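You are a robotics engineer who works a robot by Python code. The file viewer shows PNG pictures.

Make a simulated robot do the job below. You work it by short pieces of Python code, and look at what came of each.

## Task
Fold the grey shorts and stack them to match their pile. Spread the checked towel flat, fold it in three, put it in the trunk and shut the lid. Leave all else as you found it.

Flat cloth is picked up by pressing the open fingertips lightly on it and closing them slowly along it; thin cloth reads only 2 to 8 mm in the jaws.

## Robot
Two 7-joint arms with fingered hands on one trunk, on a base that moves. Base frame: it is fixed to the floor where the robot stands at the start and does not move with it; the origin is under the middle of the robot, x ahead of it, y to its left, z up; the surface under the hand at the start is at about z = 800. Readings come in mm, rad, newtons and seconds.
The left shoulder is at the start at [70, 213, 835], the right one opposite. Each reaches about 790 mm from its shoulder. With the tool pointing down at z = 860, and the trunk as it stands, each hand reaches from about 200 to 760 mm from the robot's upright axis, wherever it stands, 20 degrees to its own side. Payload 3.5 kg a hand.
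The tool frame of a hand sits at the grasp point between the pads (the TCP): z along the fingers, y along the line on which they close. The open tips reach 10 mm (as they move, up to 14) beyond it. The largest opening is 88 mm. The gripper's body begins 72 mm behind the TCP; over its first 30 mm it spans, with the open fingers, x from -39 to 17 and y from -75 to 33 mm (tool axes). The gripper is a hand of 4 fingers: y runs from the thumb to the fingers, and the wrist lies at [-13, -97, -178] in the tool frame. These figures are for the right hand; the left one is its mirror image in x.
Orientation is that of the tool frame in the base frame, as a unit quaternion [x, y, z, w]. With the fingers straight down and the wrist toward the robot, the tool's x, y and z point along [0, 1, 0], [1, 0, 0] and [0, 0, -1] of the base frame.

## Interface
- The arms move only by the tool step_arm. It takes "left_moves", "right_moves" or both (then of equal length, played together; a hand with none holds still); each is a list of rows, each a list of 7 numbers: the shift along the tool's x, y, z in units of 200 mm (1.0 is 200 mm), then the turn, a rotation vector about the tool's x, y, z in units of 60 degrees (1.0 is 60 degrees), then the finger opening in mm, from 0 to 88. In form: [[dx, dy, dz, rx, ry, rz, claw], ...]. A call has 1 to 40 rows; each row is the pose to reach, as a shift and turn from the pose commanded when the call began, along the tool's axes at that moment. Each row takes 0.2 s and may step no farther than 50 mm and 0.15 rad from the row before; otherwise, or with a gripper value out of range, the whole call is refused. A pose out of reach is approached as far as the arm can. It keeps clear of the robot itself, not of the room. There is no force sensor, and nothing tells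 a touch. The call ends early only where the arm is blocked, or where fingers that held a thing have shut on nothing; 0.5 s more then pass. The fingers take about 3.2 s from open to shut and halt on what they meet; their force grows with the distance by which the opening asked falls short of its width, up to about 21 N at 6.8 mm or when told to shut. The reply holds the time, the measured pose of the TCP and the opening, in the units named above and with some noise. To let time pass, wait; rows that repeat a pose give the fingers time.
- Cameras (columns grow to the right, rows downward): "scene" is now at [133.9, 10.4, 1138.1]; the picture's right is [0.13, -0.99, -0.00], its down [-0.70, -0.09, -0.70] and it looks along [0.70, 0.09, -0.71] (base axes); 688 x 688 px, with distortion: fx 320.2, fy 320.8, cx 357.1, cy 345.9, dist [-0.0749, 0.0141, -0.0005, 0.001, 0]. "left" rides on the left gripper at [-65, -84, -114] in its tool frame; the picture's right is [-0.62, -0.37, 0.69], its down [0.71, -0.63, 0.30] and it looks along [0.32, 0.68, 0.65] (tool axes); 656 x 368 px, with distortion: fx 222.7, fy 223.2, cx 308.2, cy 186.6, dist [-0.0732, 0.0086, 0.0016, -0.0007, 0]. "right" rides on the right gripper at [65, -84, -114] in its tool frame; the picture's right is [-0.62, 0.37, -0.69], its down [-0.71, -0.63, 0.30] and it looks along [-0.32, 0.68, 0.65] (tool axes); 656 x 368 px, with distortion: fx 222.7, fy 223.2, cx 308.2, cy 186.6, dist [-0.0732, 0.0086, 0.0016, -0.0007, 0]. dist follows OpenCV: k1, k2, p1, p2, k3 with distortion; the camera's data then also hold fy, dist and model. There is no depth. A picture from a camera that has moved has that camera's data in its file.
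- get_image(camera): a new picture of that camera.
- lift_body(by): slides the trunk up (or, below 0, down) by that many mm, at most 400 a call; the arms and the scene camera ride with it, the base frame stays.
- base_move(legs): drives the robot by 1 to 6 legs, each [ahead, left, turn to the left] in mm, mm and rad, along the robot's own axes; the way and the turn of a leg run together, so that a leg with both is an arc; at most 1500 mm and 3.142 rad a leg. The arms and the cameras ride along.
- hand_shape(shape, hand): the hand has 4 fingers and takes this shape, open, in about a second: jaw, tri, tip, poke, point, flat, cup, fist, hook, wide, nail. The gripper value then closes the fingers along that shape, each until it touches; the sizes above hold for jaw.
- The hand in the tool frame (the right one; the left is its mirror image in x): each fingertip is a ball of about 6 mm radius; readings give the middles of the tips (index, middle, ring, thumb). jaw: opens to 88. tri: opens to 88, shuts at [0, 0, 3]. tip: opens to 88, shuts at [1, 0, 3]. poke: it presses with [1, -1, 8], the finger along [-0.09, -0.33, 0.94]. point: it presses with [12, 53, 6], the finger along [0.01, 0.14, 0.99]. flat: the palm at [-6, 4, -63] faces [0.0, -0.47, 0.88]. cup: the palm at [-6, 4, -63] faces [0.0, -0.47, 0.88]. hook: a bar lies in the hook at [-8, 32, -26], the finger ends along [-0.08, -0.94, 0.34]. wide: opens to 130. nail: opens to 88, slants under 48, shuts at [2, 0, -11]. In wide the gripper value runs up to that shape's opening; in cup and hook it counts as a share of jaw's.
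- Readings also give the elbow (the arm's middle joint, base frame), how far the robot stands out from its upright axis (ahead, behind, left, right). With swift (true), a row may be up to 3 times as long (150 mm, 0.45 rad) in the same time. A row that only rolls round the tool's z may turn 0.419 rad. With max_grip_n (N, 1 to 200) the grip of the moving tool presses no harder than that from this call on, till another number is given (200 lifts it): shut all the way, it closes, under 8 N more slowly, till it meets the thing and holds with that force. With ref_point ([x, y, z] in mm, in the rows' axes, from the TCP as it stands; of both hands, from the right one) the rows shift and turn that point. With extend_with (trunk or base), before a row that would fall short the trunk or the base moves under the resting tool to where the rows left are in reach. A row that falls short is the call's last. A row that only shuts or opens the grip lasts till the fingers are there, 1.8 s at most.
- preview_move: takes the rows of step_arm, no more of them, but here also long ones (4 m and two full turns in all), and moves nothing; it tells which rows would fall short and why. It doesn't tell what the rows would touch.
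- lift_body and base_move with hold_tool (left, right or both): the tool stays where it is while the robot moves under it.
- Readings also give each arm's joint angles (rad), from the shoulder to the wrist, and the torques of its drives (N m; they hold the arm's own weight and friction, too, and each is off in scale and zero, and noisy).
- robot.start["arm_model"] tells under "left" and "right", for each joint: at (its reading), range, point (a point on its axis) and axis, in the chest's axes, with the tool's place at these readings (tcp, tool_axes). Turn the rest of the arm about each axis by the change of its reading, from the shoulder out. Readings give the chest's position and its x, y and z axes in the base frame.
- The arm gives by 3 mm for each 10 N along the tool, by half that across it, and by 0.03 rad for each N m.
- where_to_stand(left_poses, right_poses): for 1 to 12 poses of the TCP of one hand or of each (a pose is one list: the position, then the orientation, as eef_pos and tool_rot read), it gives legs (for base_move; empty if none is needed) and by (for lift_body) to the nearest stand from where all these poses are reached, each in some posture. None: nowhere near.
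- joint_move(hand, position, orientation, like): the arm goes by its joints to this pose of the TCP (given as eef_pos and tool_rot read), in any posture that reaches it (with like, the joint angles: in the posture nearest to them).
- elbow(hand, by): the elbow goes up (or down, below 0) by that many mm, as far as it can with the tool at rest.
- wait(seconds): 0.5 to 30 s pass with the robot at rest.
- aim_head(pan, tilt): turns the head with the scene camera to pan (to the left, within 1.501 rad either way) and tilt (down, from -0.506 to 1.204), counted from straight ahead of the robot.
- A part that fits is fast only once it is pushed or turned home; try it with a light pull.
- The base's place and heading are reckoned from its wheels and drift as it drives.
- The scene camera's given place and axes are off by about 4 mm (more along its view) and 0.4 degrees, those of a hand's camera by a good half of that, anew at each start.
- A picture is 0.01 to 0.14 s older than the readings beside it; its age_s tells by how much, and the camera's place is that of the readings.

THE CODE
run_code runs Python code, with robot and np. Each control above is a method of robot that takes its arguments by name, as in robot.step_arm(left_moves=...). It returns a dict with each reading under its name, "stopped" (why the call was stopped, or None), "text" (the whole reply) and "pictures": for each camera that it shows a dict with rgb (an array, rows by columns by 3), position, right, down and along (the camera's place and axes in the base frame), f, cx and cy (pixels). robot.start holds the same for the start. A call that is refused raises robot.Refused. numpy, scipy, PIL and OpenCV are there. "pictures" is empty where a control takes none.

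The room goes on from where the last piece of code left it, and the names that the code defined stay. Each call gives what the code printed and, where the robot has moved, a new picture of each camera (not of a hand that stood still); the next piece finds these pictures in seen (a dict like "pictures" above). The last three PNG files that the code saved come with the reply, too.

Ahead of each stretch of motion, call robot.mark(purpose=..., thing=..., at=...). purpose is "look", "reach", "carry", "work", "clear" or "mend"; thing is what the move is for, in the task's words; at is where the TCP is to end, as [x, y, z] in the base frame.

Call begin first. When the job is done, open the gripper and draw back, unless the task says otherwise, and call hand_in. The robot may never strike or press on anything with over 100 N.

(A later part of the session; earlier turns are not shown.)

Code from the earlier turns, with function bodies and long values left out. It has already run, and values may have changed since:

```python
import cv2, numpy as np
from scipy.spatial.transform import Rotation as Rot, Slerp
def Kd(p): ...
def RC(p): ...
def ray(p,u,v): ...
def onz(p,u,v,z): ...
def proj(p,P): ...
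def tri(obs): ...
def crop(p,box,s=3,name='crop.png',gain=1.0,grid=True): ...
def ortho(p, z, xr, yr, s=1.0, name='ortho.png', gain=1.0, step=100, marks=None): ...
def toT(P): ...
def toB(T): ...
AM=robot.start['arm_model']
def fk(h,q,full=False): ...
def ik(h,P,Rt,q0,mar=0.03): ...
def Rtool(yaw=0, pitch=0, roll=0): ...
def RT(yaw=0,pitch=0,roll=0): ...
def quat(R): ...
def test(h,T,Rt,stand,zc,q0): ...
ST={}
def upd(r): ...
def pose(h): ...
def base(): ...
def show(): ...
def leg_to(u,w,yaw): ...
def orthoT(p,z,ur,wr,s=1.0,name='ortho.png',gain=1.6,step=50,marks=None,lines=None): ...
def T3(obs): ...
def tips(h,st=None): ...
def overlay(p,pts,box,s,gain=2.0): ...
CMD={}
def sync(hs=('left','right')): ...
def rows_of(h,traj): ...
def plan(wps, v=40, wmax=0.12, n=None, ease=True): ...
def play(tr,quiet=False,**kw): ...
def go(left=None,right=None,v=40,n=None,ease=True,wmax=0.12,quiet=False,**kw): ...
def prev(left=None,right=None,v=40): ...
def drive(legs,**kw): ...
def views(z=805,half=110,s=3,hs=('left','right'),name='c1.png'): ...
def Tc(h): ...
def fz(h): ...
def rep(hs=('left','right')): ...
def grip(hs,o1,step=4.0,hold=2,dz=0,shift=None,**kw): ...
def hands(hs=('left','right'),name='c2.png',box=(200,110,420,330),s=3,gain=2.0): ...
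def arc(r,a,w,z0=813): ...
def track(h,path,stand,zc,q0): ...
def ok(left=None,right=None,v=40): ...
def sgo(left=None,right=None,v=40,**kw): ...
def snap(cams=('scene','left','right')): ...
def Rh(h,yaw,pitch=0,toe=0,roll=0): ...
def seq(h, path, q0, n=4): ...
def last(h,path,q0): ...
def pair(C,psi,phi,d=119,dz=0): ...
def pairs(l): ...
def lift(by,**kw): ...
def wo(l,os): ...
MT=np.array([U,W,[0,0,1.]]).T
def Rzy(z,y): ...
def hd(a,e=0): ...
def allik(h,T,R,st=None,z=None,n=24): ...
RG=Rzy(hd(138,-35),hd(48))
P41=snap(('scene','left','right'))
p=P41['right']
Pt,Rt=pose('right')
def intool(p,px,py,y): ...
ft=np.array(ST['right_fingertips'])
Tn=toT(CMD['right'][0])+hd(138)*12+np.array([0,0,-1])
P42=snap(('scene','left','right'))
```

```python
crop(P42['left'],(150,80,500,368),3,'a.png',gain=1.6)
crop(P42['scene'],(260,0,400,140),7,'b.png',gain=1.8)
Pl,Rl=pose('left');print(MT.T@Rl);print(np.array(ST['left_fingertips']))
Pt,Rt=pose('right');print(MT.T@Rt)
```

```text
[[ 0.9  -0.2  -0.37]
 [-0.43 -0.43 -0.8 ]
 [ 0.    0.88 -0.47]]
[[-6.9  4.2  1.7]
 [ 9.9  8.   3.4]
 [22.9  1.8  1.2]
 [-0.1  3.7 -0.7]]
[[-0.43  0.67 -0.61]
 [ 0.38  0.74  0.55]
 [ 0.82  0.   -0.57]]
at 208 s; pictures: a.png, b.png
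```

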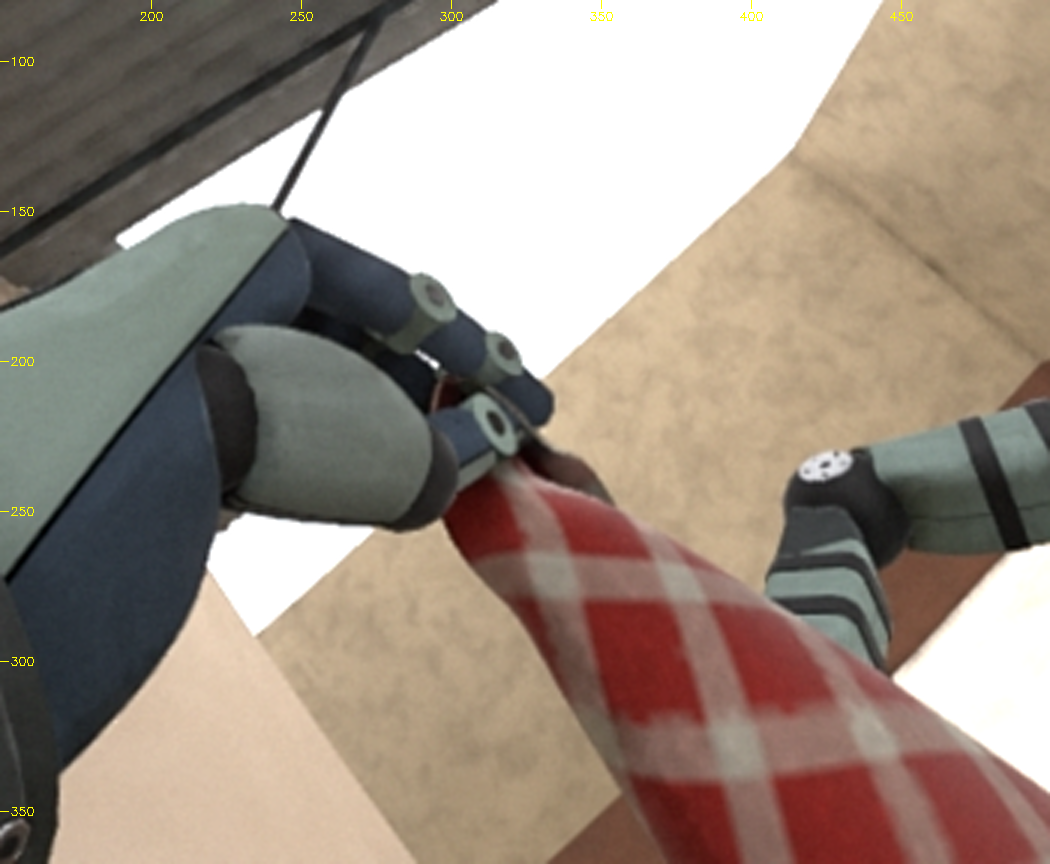

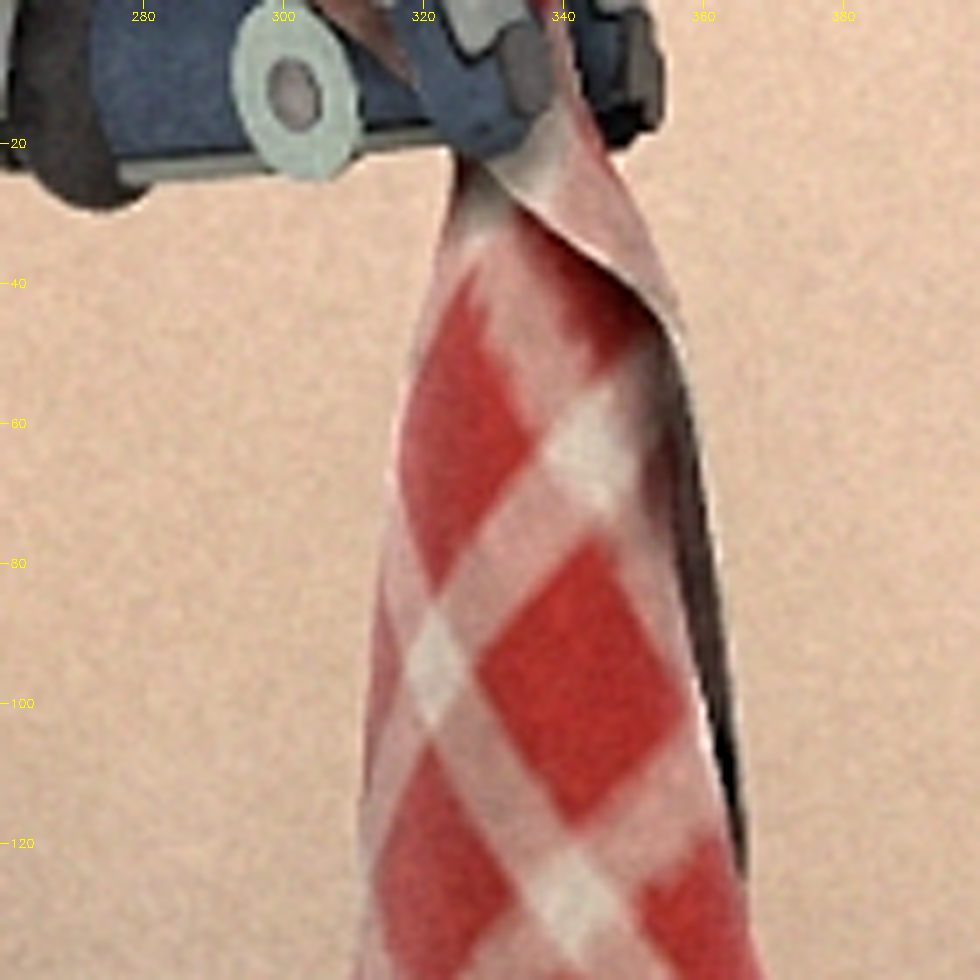

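```python
stn=(-243.7,450.6,0);zc=1270.
RL0=CMD['left'][1]
sl=Slerp([0,1],Rot.from_matrix([RG,Rh('right',0,55,15)]))
sll=Slerp([0,1],Rot.from_matrix([RL0,Rh('left',0,55,35)]))
Rp=[(toT(CMD['right'][0]),RG),([250,385,1285],sl(.2).as_matrix()),([330,320,1370],sl(.6).as_matrix()),([430,302,1470],sl(1).as_matrix()),([590,302,1400],Rh('right',0,60,10)),([300,302,1110],Rh('right',0,45,10)),([30,302,825],Rh('right',0,35,10))]
Lp=[(toT(CMD['left'][0]),RL0),([245,500,1562],sll(.2).as_matrix()),([330,555,1545],sll(.6).as_matrix()),([430,598,1470],sll(1).as_matrix()),([590,598,1400],Rh('left',0,60,25)),([300,598,1110],Rh('left',0,45,25)),([30,598,825],Rh('left',0,35,25))]
for h,pp in(('right',Rp),('left',Lp)):
    print(h);print('\n'.join(seq(h,[(T,R,stn,zc) for T,R in pp],ST[h+'_joint angles'])))
print([round(np.linalg.norm(np.array(a[0])-np.array(b[0]))) for a,b in zip(Rp,Lp)])
print(fk('right',ST['right_joint angles'],True)[2][:2], AM['right']['range'])
print(toT(P42['scene']['position']))
```

```text
right
[ 204.  459. 1261.] err 0.0 q [ 2.15  0.64  1.05  1.67  0.05 -0.81 -0.25] el [  43.   81. 1395.] m 0.82
[ 250  385 1285] err 0.0 q [ 2.35  0.78  0.92  1.69  0.15 -0.71 -0.43] el [  -2.   47. 1417.] m 0.62
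[ 330  320 1370] err 0.0 q [ 2.61  0.8   0.82  1.7   0.27 -0.29 -0.63] el [ -47.   41. 1451.] m 0.36
[ 430  302 1470] err 0.0 q [ 2.58  0.56  0.8   1.49  0.23  0.25 -0.74] el [ -20.   99. 1481.] m 0.39
[ 590  302 1400] err 0.0 q [ 1.98  0.16  0.79  0.51 -0.03  0.08 -0.77] el [ 103.  212. 1369.] m 0.48
[ 300  302 1110] err 0.0 q [ 2.    0.65  0.35  2.22 -1.05  1.07 -1.73] el [  55.   68. 1348.] m 0.29
[ 30 302 825] err 0.2 q [-0.28  0.77  1.79  1.97 -1.19  0.06 -2.8 ] el [-233.   53. 1046.] m 0.20
left
[ 205.  470. 1565.] err 0.0 q [ 1.95  0.29  1.85  0.71 -0.64 -1.44 -0.41] el [  91.  721. 1386.] m 0.57
[ 245  500 1562] err 0.0 q [ 2.06  0.46  1.54  0.81 -0.69 -1.22 -0.42] el [  69.  768. 1401.] m 0.77
[ 330  555 1545] err 0.0 q [ 2.39  0.63  0.96  1.06 -0.5  -0.75 -0.61] el [   8.  820. 1443.] m 0.58
[ 430  598 1470] err 0.0 q [ 2.5   0.59  0.67  1.3  -0.2  -0.16 -0.79] el [  -6.  814. 1461.] m 0.46
[ 590  598 1400] err 10.8 q [ 1.81  0.15  1.4   0.2  -0.   -0.38 -1.33] el [ 113.  679. 1336.] m 0.16
[ 300  598 1110] err 0.0 q [ 1.55  1.14  1.12  2.18 -0.39  0.57 -1.8 ] el [ -28.  921. 1255.] m 0.33
[ 30 598 825] err 0.0 q [ 0.09  0.95  1.37  1.97 -1.17  0.05 -2.63] el [-163.  888. 1076.] m 0.29
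[304, 300, 293, 296, 296, 296, 296]
[[  68.1  -145.      0.4 ]
 [  68.08 -212.5     0.41]] [[-1.15192, 2.96706], [-0.40143, 2.56563], [-2.56563, 2.56563], [0.03491, 2.51327], [-1.46608, 1.46608], [-2.00713, 2.00713], [-3.00197, 3.00197]]
[-107.44  448.68 1567.8 ]
at 208 s; pictures: none, as the robot has not moved
```

```python
robot.mark(purpose='work',thing='checked towel',at=toB([430,302,1470]).tolist())
sgo(left=[(T,R,None) for T,R in Lp[1:4]],right=[(T,R,None) for T,R in Rp[1:4]],v=20,wmax=0.09)
P43=snap()
show()
crop(P43['scene'],(180,0,540,420),2.5,'a.png',gain=1.5)
```

```text
left T [ 429.18  597.87 1472.2 ] err [-0.82 -0.13  2.2 ] rot 0.003 open 0.0 elb z 1469.2
right T [ 428.55  303.21 1470.6 ] err [-1.45  1.21  0.6 ] rot 0.008 open 0.0 elb z 1484.1
t 213.6 base T [-243.58  450.59] yaw 0.1 chest z 1270.3
  left [ 429.18  597.87 1472.2 ] open 0.0 elbow [ -12.    811.02 1469.2 ] q [ 2.55  0.58  0.6   1.32 -0.25 -0.15 -0.74]
  right [ 428.55  303.21 1470.6 ] open 0.0 elbow [ -22.37   93.47 1484.1 ] q [ 2.61  0.57  0.8   1.54  0.25  0.28 -0.74]
at 214 s; pictures: scene, right, left, a.png
```

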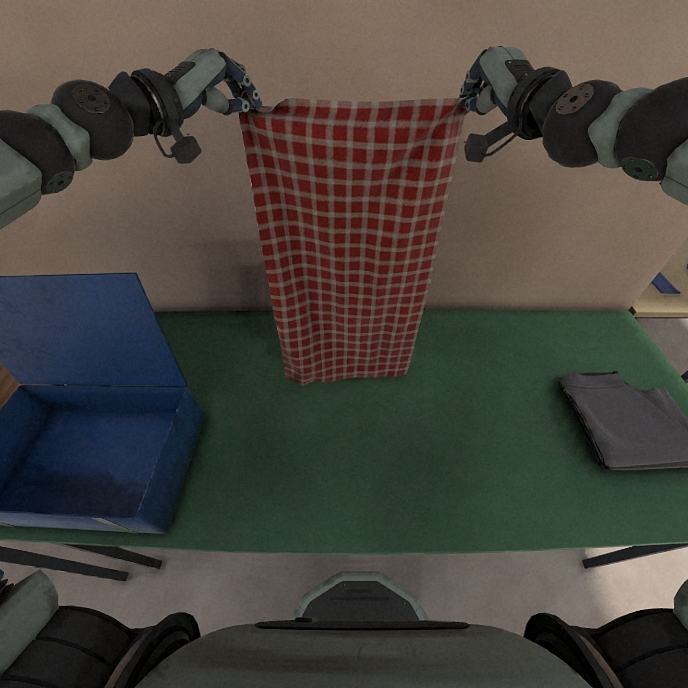

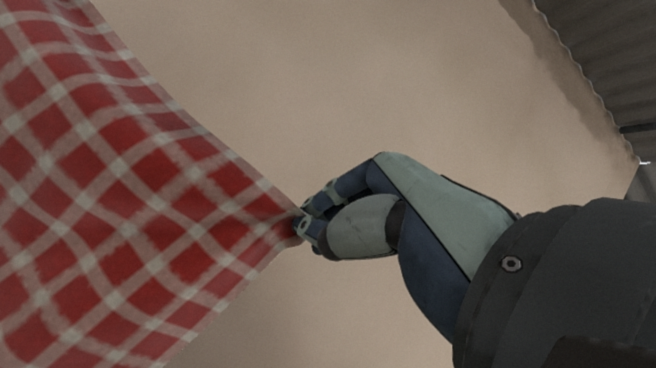

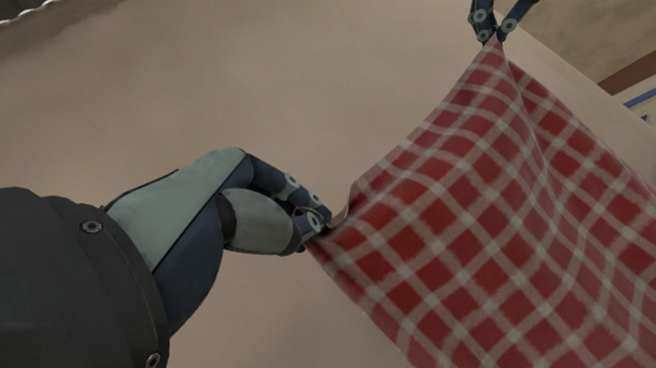

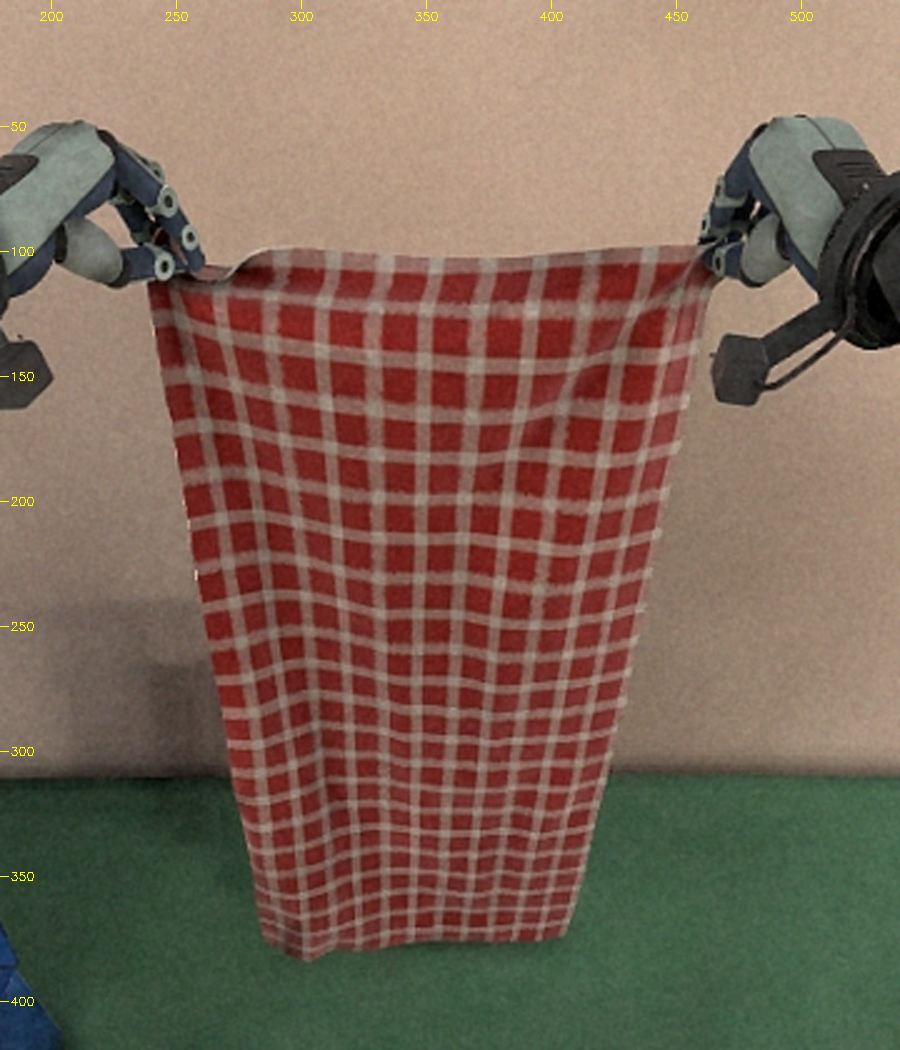

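```python
p=P43['scene']
def onu(p,px,py,u):
    d=ray(p,px,py); d=np.array(d[-1] if isinstance(d,tuple) else d).ravel()
    c=toT(p['position']);dd=MT.T@d
    return c+dd*(u-c[0])/dd[0]
for u in(420,435,450):
    print(u,[onu(p,*q,u).round() for q in[(406,374),(350,376),(285,376),(302,383),(464,110),(239,112),(350,102)]])
crop(p,(260,300,440,400),5,'a.png',gain=1.7)
```

```text
420 [array([420., 315., 846.]), array([420., 471., 836.]), array([420., 655., 835.]), array([420., 611., 801.]), array([ 420.,  302., 1463.]), array([ 420.,  617., 1462.]), array([ 420.,  461., 1471.])]
435 [array([435., 311., 826.]), array([435., 472., 815.]), array([435., 661., 814.]), array([435., 616., 779.]), array([ 435.,  298., 1460.]), array([ 435.,  622., 1459.]), array([ 435.,  462., 1468.])]
450 [array([450., 307., 805.]), array([450., 472., 795.]), array([450., 667., 793.]), array([450., 620., 757.]), array([ 450.,  294., 1457.]), array([ 450.,  627., 1456.]), array([ 450.,  462., 1465.])]
at 214 s; pictures: a.png
```

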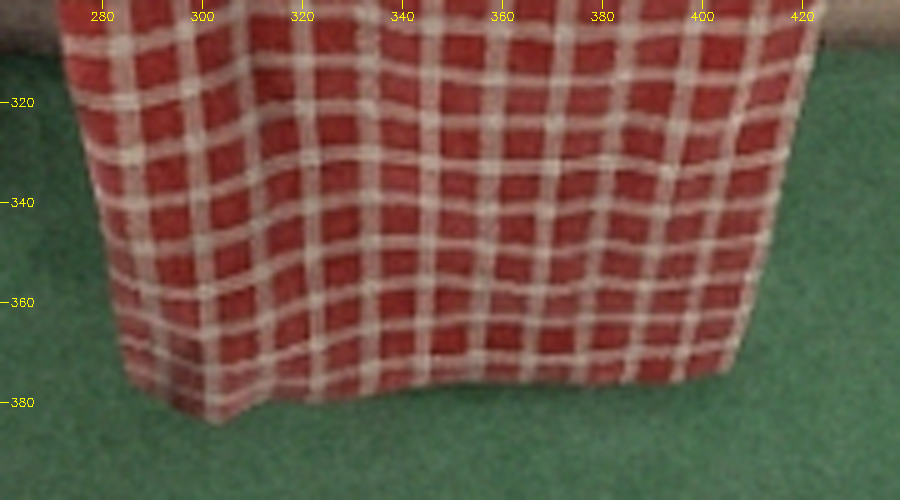

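```python
s1=(-175,450.6,0);s2=(-290,450.6,0)
for pit,toeL in((72,12),(68,18)):
    Rp=[([499,302,1470],Rh('right',0,55,15),s1,1270),([645,302,1465],Rh('right',0,pit,5),s1,1270),([560,302,1370],Rh('right',0,62,10),s1,1270),([390,302,1210],Rh('right',0,50,10),s1,1270),([275,302,1210],Rh('right',0,50,10),s2,1270),([130,302,960],Rh('right',0,42,10),s2,1270),([0,302,818],Rh('right',0,35,10),s2,1270)]
    Lp=[([499,598,1470],Rh('left',0,55,35),s1,1270),([645,598,1465],Rh('left',0,pit,toeL),s1,1270),([560,598,1370],Rh('left',0,62,20),s1,1270),([390,598,1210],Rh('left',0,50,25),s1,1270),([275,598,1210],Rh('left',0,50,25),s2,1270),([130,598,960],Rh('left',0,42,25),s2,1270),([0,598,818],Rh('left',0,35,25),s2,1270)]
    for h,pp in(('right',Rp),('left',Lp)):
        print(h);print('\n'.join(seq(h,pp,ST[h+'_joint angles'])))
print({k:v for k,v in ST.items() if 'stand' in k or 'out' in k or 'ahead' in k})
```

```text
right
[ 499  302 1470] err 0.0 q [ 2.58  0.56  0.8   1.49  0.23  0.25 -0.75] el [  49.   99. 1481.] m 0.39
[ 645  302 1465] err 0.0 q [ 2.06  0.17  0.77  0.63 -0.07  0.34 -0.78] el [ 162.  208. 1392.] m 0.57
[ 560  302 1370] err 0.0 q [ 2.29  0.48  0.69  1.45 -0.09  0.59 -0.85] el [ 110.  117. 1433.] m 0.67
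[ 390  302 1210] err 0.0 q [ 2.39  0.71  0.44  2.25 -0.34  1.04 -1.13] el [  71.   55. 1422.] m 0.26
[ 275  302 1210] err 0.0 q [ 2.42  0.65  0.38  2.25 -0.37  1.04 -1.08] el [ -44.   67. 1435.] m 0.26
[130 302 960] err 0.1 q [ 0.29  0.9   1.67  2.26 -1.19  0.48 -2.83] el [-161.   24. 1074.] m 0.17
[  0 302 818] err 0.0 q [-0.21  0.76  1.77  1.93 -1.18  0.1  -2.76] el [-265.   54. 1042.] m 0.24
left
[ 499  598 1470] err 0.0 q [ 2.52  0.57  0.61  1.29 -0.25 -0.16 -0.74] el [  62.  809. 1466.] m 0.44
[ 645  598 1465] err 0.0 q [ 2.03  0.18  0.7   0.54 -0.2   0.2  -0.71] el [ 166.  697. 1382.] m 0.51
[ 560  598 1370] err 0.0 q [ 2.29  0.49  0.58  1.37 -0.32  0.38 -0.85] el [ 110.  790. 1429.] m 0.68
[ 390  598 1210] err 0.0 q [ 2.4   0.81  0.33  2.17 -0.57  0.61 -1.34] el [  54.  872. 1406.] m 0.35
[ 275  598 1210] err 0.0 q [ 2.4   0.81  0.33  2.17 -0.57  0.61 -1.34] el [ -61.  872. 1406.] m 0.35
[130 598 960] err 0.0 q [ 1.03  1.03  0.84  2.21 -1.17  0.39 -2.42] el [ -84.  905. 1166.] m 0.29
[  0 598 818] err 0.0 q [ 0.17  0.93  1.33  1.92 -1.17  0.09 -2.58] el [-194.  884. 1073.] m 0.30
right
[ 499  302 1470] err 0.0 q [ 2.58  0.56  0.8   1.49  0.23  0.25 -0.75] el [  49.   99. 1481.] m 0.39
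[ 645  302 1465] err 0.0 q [ 2.08  0.16  0.79  0.61  0.01  0.26 -0.77] el [ 160.  212. 1397.] m 0.56
[ 560  302 1370] err 0.0 q [ 2.29  0.48  0.7   1.45 -0.09  0.59 -0.85] el [ 110.  117. 1433.] m 0.67
[ 390  302 1210] err 0.0 q [ 2.39  0.71  0.44  2.25 -0.34  1.04 -1.13] el [  71.   55. 1422.] m 0.26
[ 275  302 1210] err 0.0 q [ 2.42  0.65  0.38  2.25 -0.37  1.04 -1.08] el [ -44.   67. 1435.] m 0.26
[130 302 960] err 0.1 q [ 0.29  0.9   1.67  2.26 -1.19  0.48 -2.83] el [-161.   24. 1074.] m 0.17
[  0 302 818] err 0.0 q [-0.21  0.76  1.77  1.93 -1.18  0.1  -2.76] el [-265.   54. 1042.] m 0.24
left
[ 499  598 1470] err 0.0 q [ 2.52  0.57  0.61  1.29 -0.25 -0.16 -0.74] el [  62.  809. 1466.] m 0.44
[ 645  598 1465] err 0.0 q [ 1.93  0.16  1.01  0.32 -0.17 -0.12 -0.94] el [ 175.  686. 1360.] m 0.28
[ 560  598 1370] err 0.0 q [ 2.15  0.62  0.9   1.38 -0.2   0.34 -1.08] el [ 115.  817. 1394.] m 0.82
[ 390  598 1210] err 0.0 q [ 2.19  1.03  0.7   2.17 -0.33  0.58 -1.45] el [  43.  908. 1349.] m 0.34
[ 275  598 1210] err 0.0 q [ 2.19  1.03  0.7   2.17 -0.33  0.58 -1.45] el [ -72.  908. 1349.] m 0.34
[130 598 960] err 0.0 q [ 1.03  1.03  0.84  2.21 -1.17  0.39 -2.42] el [ -84.  905. 1166.] m 0.29
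[  0 598 818] err 0.0 q [ 0.17  0.93  1.33  1.92 -1.17  0.09 -2.58] el [-194.  884. 1073.] m 0.30
{'stands out': [700.0, 260.0, 440.0, 430.0], "left joints allow a turn about the tool's z of": [0.873, -1.92], "right joints allow a turn about the tool's z of": [1.571, -1.571], 'right hand out of reach, approached as far as the arm can': 'row 5 (row 5: joint 4 at its end (1 is at the shoulder); short by 11.0 mm and 0.0 rad)'}
at 214 s; pictures: none, as the robot has not moved
```

```python
s1=(-175,450.6,0);s2=(-285,450.6,0)
Rp=[([499,302,1470],Rh('right',0,55,15),s1,1270),([645,302,1465],Rh('right',0,72,5),s1,1270),([560,302,1370],Rh('right',0,60,10),s1,1270),([400,302,1205],Rh('right',0,40,12),s1,1270),([290,302,1205],Rh('right',0,40,12),s2,1270),([290,302,1085],Rh('right',0,40,12),s2,1150),([130,302,940],Rh('right',0,33,15),s2,1150),([0,302,818],Rh('right',0,30,15),s2,1150)]
Lp=[([499,598,1470],Rh('left',0,55,35),s1,1270),([645,598,1465],Rh('left',0,72,14),s1,1270),([560,598,1370],Rh('left',0,60,22),s1,1270),([400,598,1205],Rh('left',0,40,28),s1,1270),([290,598,1205],Rh('left',0,40,28),s2,1270),([290,598,1085],Rh('left',0,40,28),s2,1150),([130,598,940],Rh('left',0,33,28),s2,1150),([0,598,818],Rh('left',0,30,28),s2,1150)]
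for h,pp in(('right',Rp),('left',Lp)):
    print(h);print('\n'.join(seq(h,pp,ST[h+'_joint angles'])))
```

```text
right
[ 499  302 1470] err 0.0 q [ 2.58  0.56  0.8   1.49  0.23  0.25 -0.75] el [  49.   99. 1481.] m 0.39
[ 645  302 1465] err 0.0 q [ 2.06  0.17  0.77  0.63 -0.07  0.34 -0.78] el [ 162.  208. 1392.] m 0.57
[ 560  302 1370] err 0.0 q [ 2.31  0.48  0.71  1.44 -0.03  0.55 -0.82] el [ 108.  118. 1436.] m 0.66
[ 400  302 1205] err 0.0 q [ 2.45  0.71  0.59  2.17  0.18  0.79 -0.75] el [  60.   57. 1436.] m 0.34
[ 290  302 1205] err 0.0 q [ 2.45  0.71  0.59  2.17  0.18  0.79 -0.75] el [ -50.   57. 1436.] m 0.34
[ 290  302 1085] err 0.0 q [ 2.45  0.71  0.59  2.17  0.18  0.79 -0.75] el [ -50.   57. 1316.] m 0.34
[130 302 940] err 27.2 q [ 1.7   0.78  0.33  2.5  -1.46  0.93 -2.36] el [   1.   37. 1152.] m 0.01
[  0 302 818] err 33.7 q [ 0.17  1.05  1.31  2.5  -1.37  0.31 -2.99] el [-196.   -4.  980.] m 0.01
left
[ 499  598 1470] err 0.0 q [ 2.52  0.57  0.61  1.29 -0.25 -0.16 -0.74] el [  62.  809. 1466.] m 0.44
[ 645  598 1465] err 0.0 q [ 2.01  0.18  0.72  0.5  -0.24  0.14 -0.72] el [ 168.  697. 1375.] m 0.46
[ 560  598 1370] err 0.0 q [ 2.29  0.51  0.6   1.34 -0.3   0.3  -0.85] el [ 109.  792. 1427.] m 0.68
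[ 400  598 1205] err 0.0 q [ 2.5   0.76  0.37  2.08 -0.26  0.42 -1.08] el [  47.  860. 1431.] m 0.44
[ 290  598 1205] err 0.0 q [ 2.5   0.76  0.37  2.08 -0.26  0.42 -1.08] el [ -63.  860. 1431.] m 0.44
[ 290  598 1085] err 0.0 q [ 2.5   0.76  0.37  2.08 -0.26  0.42 -1.08] el [ -63.  860. 1311.] m 0.44
[130 598 940] err 10.6 q [ 2.06  0.63 -0.12  2.5  -1.31  0.64 -1.97] el [   5.  841. 1237.] m 0.01
[  0 598 818] err 20.0 q [ 0.52  1.18  1.    2.5  -1.19  0.29 -2.84] el [-164.  928. 1025.] m 0.01
at 214 s; pictures: none, as the robot has not moved
```

```python
def marg(h,T,R,st,z):
    r=seq(h,[(T,R,st,z)]*4,[1.0,0.8,1.0,1.8,-0.6,0.4,-1.8],n=1)[-1]
    e=float(r.split('err ')[1].split()[0]);m=float(r.split(' m ')[1]);return m if e<1 else -1
for pit,toe in((30,20),(15,20),(0,20)):
    print('pitch',pit)
    for z in(1270,1200,1130,1060):
        print(z,[marg('right',[d-400,300,818],Rh('right',0,pit,toe),(-400,450,0),z) for d in(250,300,350,400,450,550,650,700,750)])
```

```text
pitch 30
1270 [0.27, 0.3, 0.3, 0.35, 0.51, 0.83, 0.86, 0.33, -1]
1200 [0.07, 0.19, 0.29, 0.38, 0.51, 0.81, 1.03, 0.87, 0.2]
1130 [-1, -1, 0.02, 0.14, 0.28, 0.6, 1.02, 1.0, 0.78]
1060 [-1, -1, -1, -1, 0.1, 0.45, 0.88, 1.08, 0.91]
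pitch 15
1270 [0.27, 0.33, 0.45, 0.54, 0.67, 1.0, 0.85, 0.3, -1]
1200 [-1, 0.09, 0.19, 0.3, 0.43, 0.78, 0.98, 0.8, -1]
1130 [-1, -1, -1, 0.1, 0.26, 0.63, 1.05, 0.9, 0.54]
1060 [-1, -1, -1, -1, 0.14, 0.53, 0.99, 0.94, 0.73]
pitch 0
1270 [0.23, 0.29, 0.39, 0.52, 0.68, 1.01, 0.69, -1, -1]
1200 [-1, 0.05, 0.18, 0.32, 0.49, 0.91, 0.81, 0.4, -1]
1130 [-1, -1, -1, 0.18, 0.36, 0.78, 0.85, 0.65, -1]
1060 [-1, -1, -1, 0.07, 0.28, 0.64, 0.69, 0.69, -1]
at 214 s; pictures: none, as the robot has not moved
```

```python
s2=(-305,450.6,0)
for h,w,toe in(('right',302,15),('left',598,28)):
    pp=[([390,w,1195],Rh(h,0,38,toe),s1,1270),([260,w,1195],Rh(h,0,38,toe),s2,1270),([190,w,1020],Rh(h,0,30,toe),s2,1270),([100,w,920],Rh(h,0,30,toe),s2,1270),([0,w,818],Rh(h,0,30,toe),s2,1270)]
    print(h);print('\n'.join(seq(h,pp,[2.45,0.71,0.5,2.17,0,0.6,-0.9])))
robot.mark(purpose='carry',thing='checked towel',at=toB([645,302,1465]).tolist())
drive([leg_to(-176,450.6,0)])
sgo(left=[([645,598,1467],Rh('left',0,72,14),None)],right=[([645,301,1467],Rh('right',0,72,5),None)],v=16)
P44=snap(('scene',))
crop(P44['scene'],(220,60,500,380),3,'a.png',gain=1.5)
```

```text
right
[ 390  302 1195] err 0.0 q [ 2.49  0.71  0.5   2.19  0.08  0.73 -0.8 ] el [  54.   56. 1441.] m 0.32
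[ 260  302 1195] err 0.0 q [ 2.49  0.71  0.5   2.19  0.08  0.73 -0.8 ] el [ -76.   56. 1441.] m 0.32
[ 190  302 1020] err 0.0 q [ 1.98  0.63  0.25  2.26 -0.76  0.98 -1.47] el [  -3.   70. 1342.] m 0.26
[100 302 920] err 0.0 q [ 0.76  0.96  1.13  2.24 -1.17  0.69 -2.55] el [-115.   10. 1125.] m 0.27
[  0 302 818] err 0.0 q [ 0.04  0.87  1.54  1.99 -1.17  0.27 -2.68] el [-229.   32. 1058.] m 0.30
left
[ 390  598 1195] err 0.0 q [ 2.46  0.84  0.45  2.11 -0.15  0.42 -1.11] el [  43.  875. 1415.] m 0.40
[ 260  598 1195] err 0.0 q [ 2.46  0.84  0.45  2.11 -0.15  0.42 -1.11] el [ -87.  875. 1415.] m 0.40
[ 190  598 1020] err 0.0 q [ 1.96  0.86  0.38  2.2  -0.57  0.62 -1.59] el [ -42.  881. 1322.] m 0.31
[100 598 920] err 0.0 q [ 1.37  0.86  0.41  2.19 -1.17  0.57 -2.19] el [ -45.  880. 1204.] m 0.30
[  0 598 818] err 0.0 q [ 0.49  0.94  1.02  1.96 -1.17  0.25 -2.49] el [-159.  888. 1092.] m 0.30
t 215.6 base T [-178.88  448.63] yaw 0.1 chest z 1270.3
  left [ 496.84  596.86 1471.  ] open 0.0 elbow [  53.    811.86 1469.8 ] q [ 2.56  0.59  0.6   1.33 -0.25 -0.15 -0.75]
  right [ 495.86  301.73 1469.5 ] open 0.0 elbow [  41.5    92.79 1484.  ] q [ 2.62  0.58  0.8   1.54  0.25  0.28 -0.74]
left T [ 643.46  598.63 1466.8 ] err [-1.54  0.63 -0.2 ] rot 0.004 open 0.0 elb z 1389.9
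right T [ 643.8   300.69 1467.  ] err [-1.2  -0.31  0.  ] rot 0.005 open 0.0 elb z 1403.2
at 219 s; pictures: scene, right, left, a.png
```

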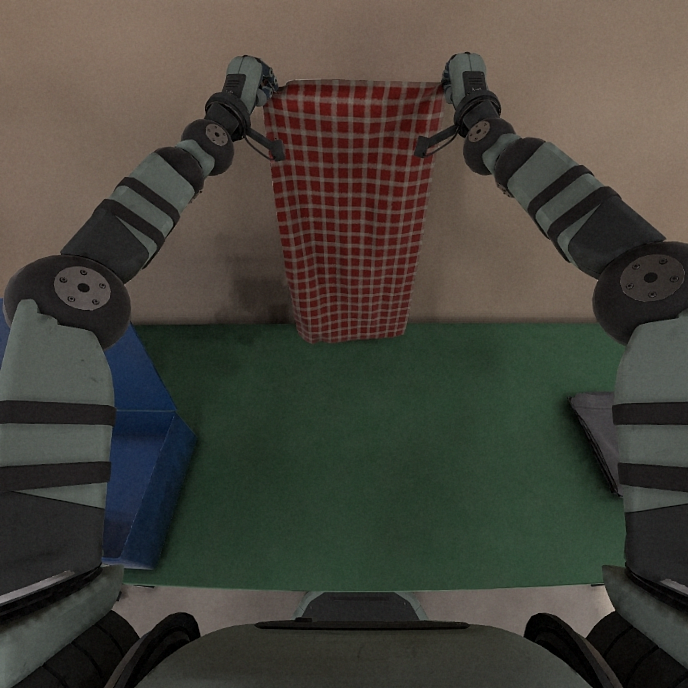

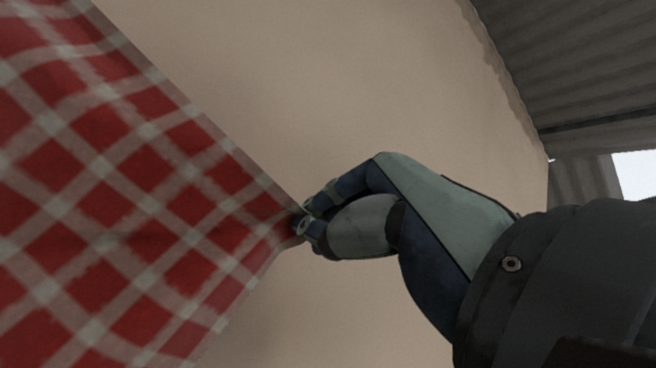

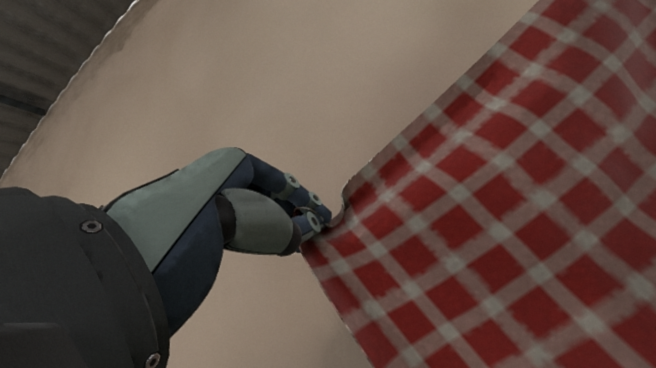

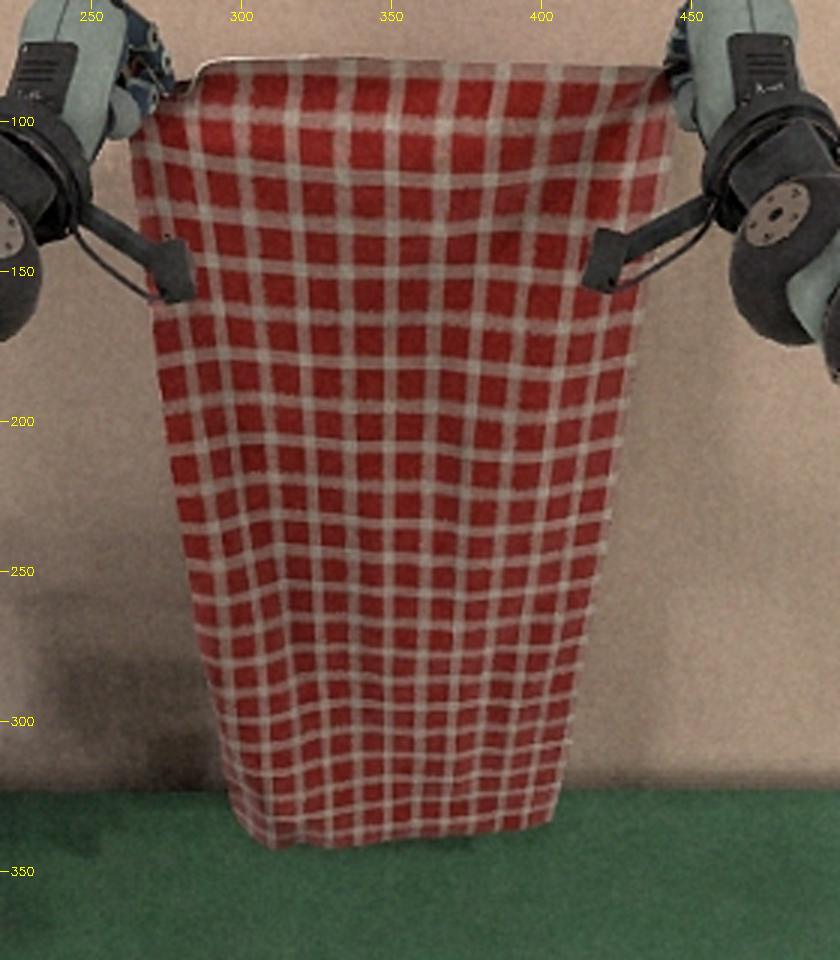

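```python
p=P44['scene']
print([toT(onz(p,*q,800)).round() for q in[(403,334),(360,339),(360,342),(310,343),(297,330)]],[onu(p,*q,645).round() for q in[(403,334),(360,339),(310,343)]])
robot.mark(purpose='work',thing='checked towel',at=toB([390,302,1195]).tolist())
def both(l,wl=598,wr=301):
    return dict(left=[([u,wl,z],Rh('left',0,p,tl),None) for u,z,p,tl,tr in l],right=[([u,wr,z],Rh('right',0,p,tr),None) for u,z,p,tl,tr in l])
sgo(**both([(638,1445,70,15,6),(590,1405,64,19,8),(490,1305,52,24,12)]),v=22)
P45=snap(('scene',))
crop(P45['scene'],(220,120,500,440),3,'a.png',gain=1.5)
orthoT(P45['scene'],801,(400,740),(200,720),1.8,'b.png')
```

```text
[array([682., 299., 800.]), array([659., 441., 800.]), array([646., 441., 800.]), array([641., 602., 800.]), array([699., 651., 800.])] [array([645., 307., 839.]), array([645., 441., 815.]), array([645., 603., 796.])]
left T [ 488.29  598.11 1305.5 ] err [-1.71  0.11  0.5 ] rot 0.004 open 0.0 elb z 1442.8
right T [ 488.46  300.33 1305.2 ] err [-1.54 -0.67  0.2 ] rot 0.005 open 0.0 elb z 1443.9
at 223 s; pictures: scene, right, left, a.png, b.png
```

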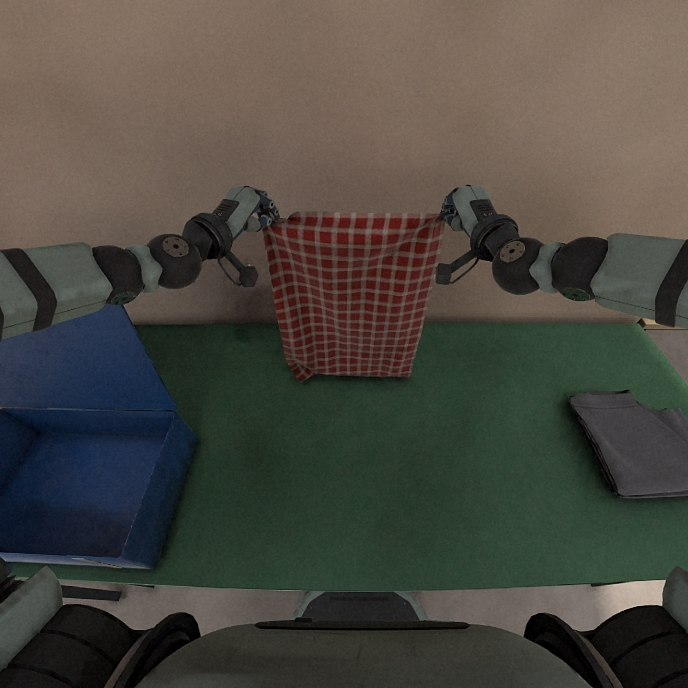

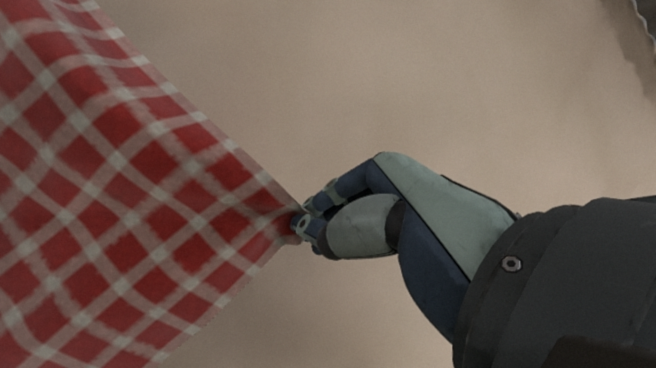

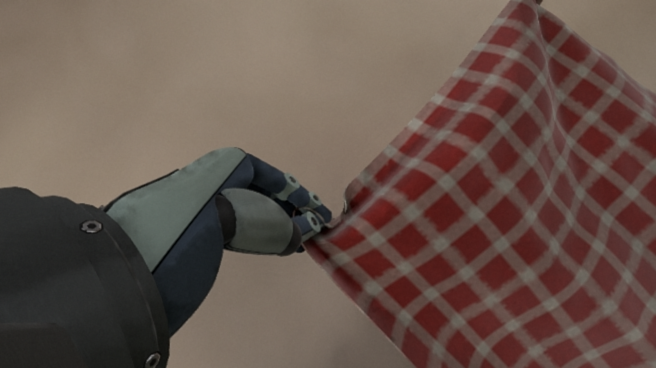

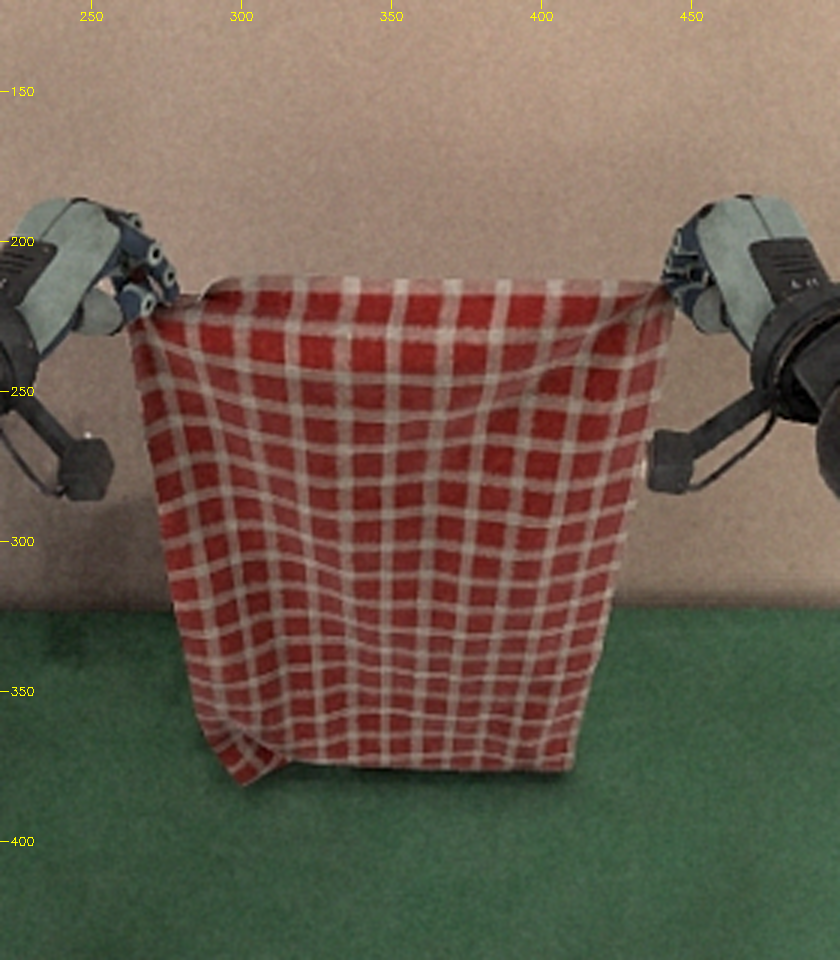

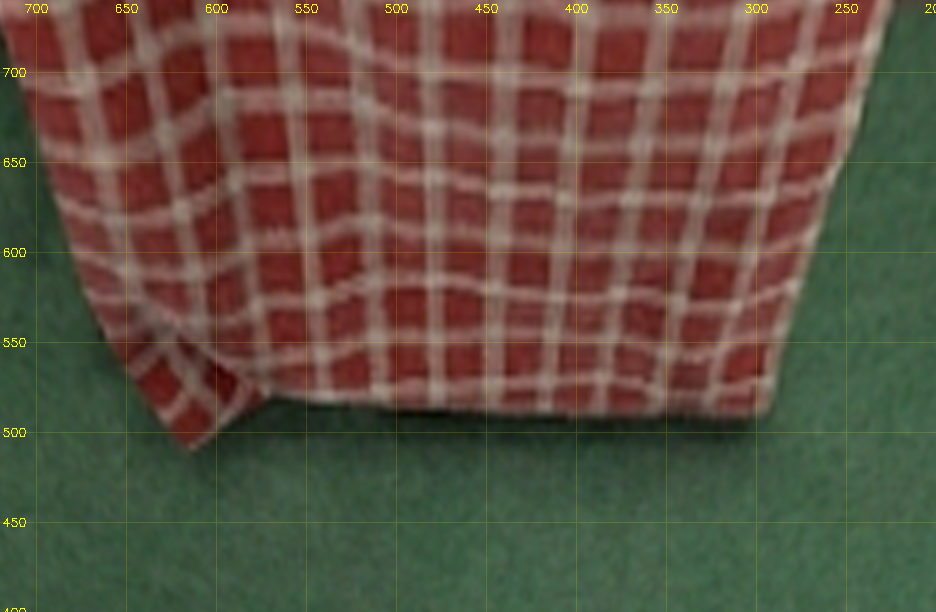

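```python
def chain(rows,start,damp=1.0,L=655,N=32,mu=0.7,T=None):
    dt=0.002;l=L/N;X=np.stack([np.full(N+1,start[0],float),start[1]-l*np.arange(N+1)],1);V=np.zeros_like(X)
    pts=np.vstack([start,rows]);ts=np.arange(len(pts))*0.2;T=T or ts[-1]+0.6;h=np.array(start,float);log=[];land=None
    for k in range(int(T/dt)):
        t=k*dt;tgt=np.array([np.interp(t,ts,pts[:,i]) for i in(0,1)]);h+=(tgt-h)*dt/0.1
        V[:,1]-=9810*dt;V*=1-damp*dt;Y=X+V*dt;Y[0]=h;pen=np.zeros(N+1)
        for it in range(25):
            for s in(0,1):
                a=np.arange(s,N,2);d=Y[a+1]-Y[a];n=np.linalg.norm(d,axis=1,keepdims=True);c=d*(1-l/n)*.5
                Y[a]+=c;Y[a+1]-=c;Y[0]=h
            m=np.maximum(0,801-Y[:,1]);pen+=m;Y[:,1]+=m;Y[:,0]=np.minimum(Y[:,0],722)
        dx=Y[:,0]-X[:,0];Y[:,0]-=np.sign(dx)*np.minimum(np.abs(dx),mu*pen)
        V=(Y-X)/dt;X=Y
        if land is None and X[-1,1]<802:
            d=X[-1]-X[-4];land=(round(t,2),round(X[-1,0]),'incl',round(np.degrees(np.arctan2(d[0],-d[1]))),'v',round(V[-1,0]))
    return land,X[-1].round()
for name,rows,start in[('A',[(610,1497),(640,1493),(618,1468),(585,1432),(552,1397),(520,1362),(488,1327)],(585,1497)),
                       ('B',[(620,1497),(640,1490),(615,1462),(580,1428),(545,1394),(510,1360),(475,1325)],(600,1497)),
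                       ('C',[(590,1497),(625,1495),(635,1483),(605,1452),(570,1418),(535,1384),(500,1350)],(570,1497))]:
    for damp in(0.5,2.5,5):
        print(name,damp,chain(np.array(rows,float),start,damp))
```

```text
A 0.5 ((0.76, 665, 'incl', 1, 'v', 335), array([651., 801.]))
A 2.5 ((0.75, 634, 'incl', -3, 'v', 231), array([638., 801.]))
A 5 ((0.75, 614, 'incl', -6, 'v', 149), array([617., 801.]))
B 0.5 ((0.73, 653, 'incl', 2, 'v', 249), array([642., 801.]))
B 2.5 ((0.72, 633, 'incl', -2, 'v', 171), array([635., 801.]))
B 5 ((0.72, 619, 'incl', -4, 'v', 109), array([620., 801.]))
C 0.5 ((0.89, 688, 'incl', 12, 'v', 287), array([661., 801.]))
C 2.5 ((0.86, 642, 'incl', 1, 'v', 259), array([646., 801.]))
C 5 ((0.86, 614, 'incl', -4, 'v', 179), array([615., 801.]))
at 223 s; pictures: none, as the robot has not moved
```

```python
for name,rows,start in[('D',[(605,1497),(638,1495),(628,1493),(592,1480),(556,1447),(525,1410),(494,1372),(463,1334)],(575,1497)),
                       ('E',[(590,1497),(628,1495),(640,1492),(612,1484),(572,1457),(540,1420),(509,1382),(478,1344)],(555,1497)),
                       ('F',[(615,1497),(640,1493),(615,1490),(575,1470),(543,1433),(512,1395),(481,1357)],(575,1497)),
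                       ('G',[(640,1492),(615,1482),(575,1455),(543,1418),(512,1380),(481,1342)],(640,1492))]:
    for damp in(0.5,2.5,5):
        print(name,damp,chain(np.array(rows,float),start,damp))
```

```text
D 0.5 ((1.09, 668, 'incl', 12, 'v', -435), array([598., 801.]))
D 2.5 ((1.07, 657, 'incl', 11, 'v', -204), array([642., 801.]))
D 5 ((1.06, 641, 'incl', 8, 'v', -56), array([641., 801.]))
E 0.5 ((1.15, 685, 'incl', 18, 'v', -439), array([593., 801.]))
E 2.5 ((1.13, 672, 'incl', 14, 'v', -164), array([653., 801.]))
E 5 ((1.11, 648, 'incl', 7, 'v', 6), array([647., 801.]))
F 0.5 ((1.02, 672, 'incl', 16, 'v', -539), array([603., 801.]))
F 2.5 ((1.01, 660, 'incl', 15, 'v', -253), array([642., 801.]))
F 5 ((0.99, 642, 'incl', 10, 'v', -61), array([640., 801.]))
G 0.5 ((0.69, 638, 'incl', 10, 'v', -63), array([621., 801.]))
G 2.5 ((0.69, 639, 'incl', 7, 'v', -35), array([635., 801.]))
G 5 ((0.69, 639, 'incl', 4, 'v', -17), array([635., 801.]))
at 223 s; pictures: none, as the robot has not moved
```

```python
robot.mark(purpose='mend',thing='checked towel',at=toB([635,300,1500]).tolist())
sgo(**both([(585,1410,66,18,8),(635,1500,77,12,5)],wl=600,wr=298),v=28)
P46=snap(('scene',))
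p=P46['scene']
crop(p,(220,40,500,380),3,'a.png',gain=1.5)
crop(p,(270,290,430,360),6,'b.png',gain=1.7)
```

```text
left T [ 633.61  599.91 1500.6 ] err [-1.39 -0.09  0.6 ] rot 0.004 open 0.0 elb z 1403.0
right T [ 632.99  297.84 1501.1 ] err [-2.01 -0.16  1.1 ] rot 0.006 open 0.0 elb z 1411.9
at 226 s; pictures: scene, right, left, a.png, b.png
```

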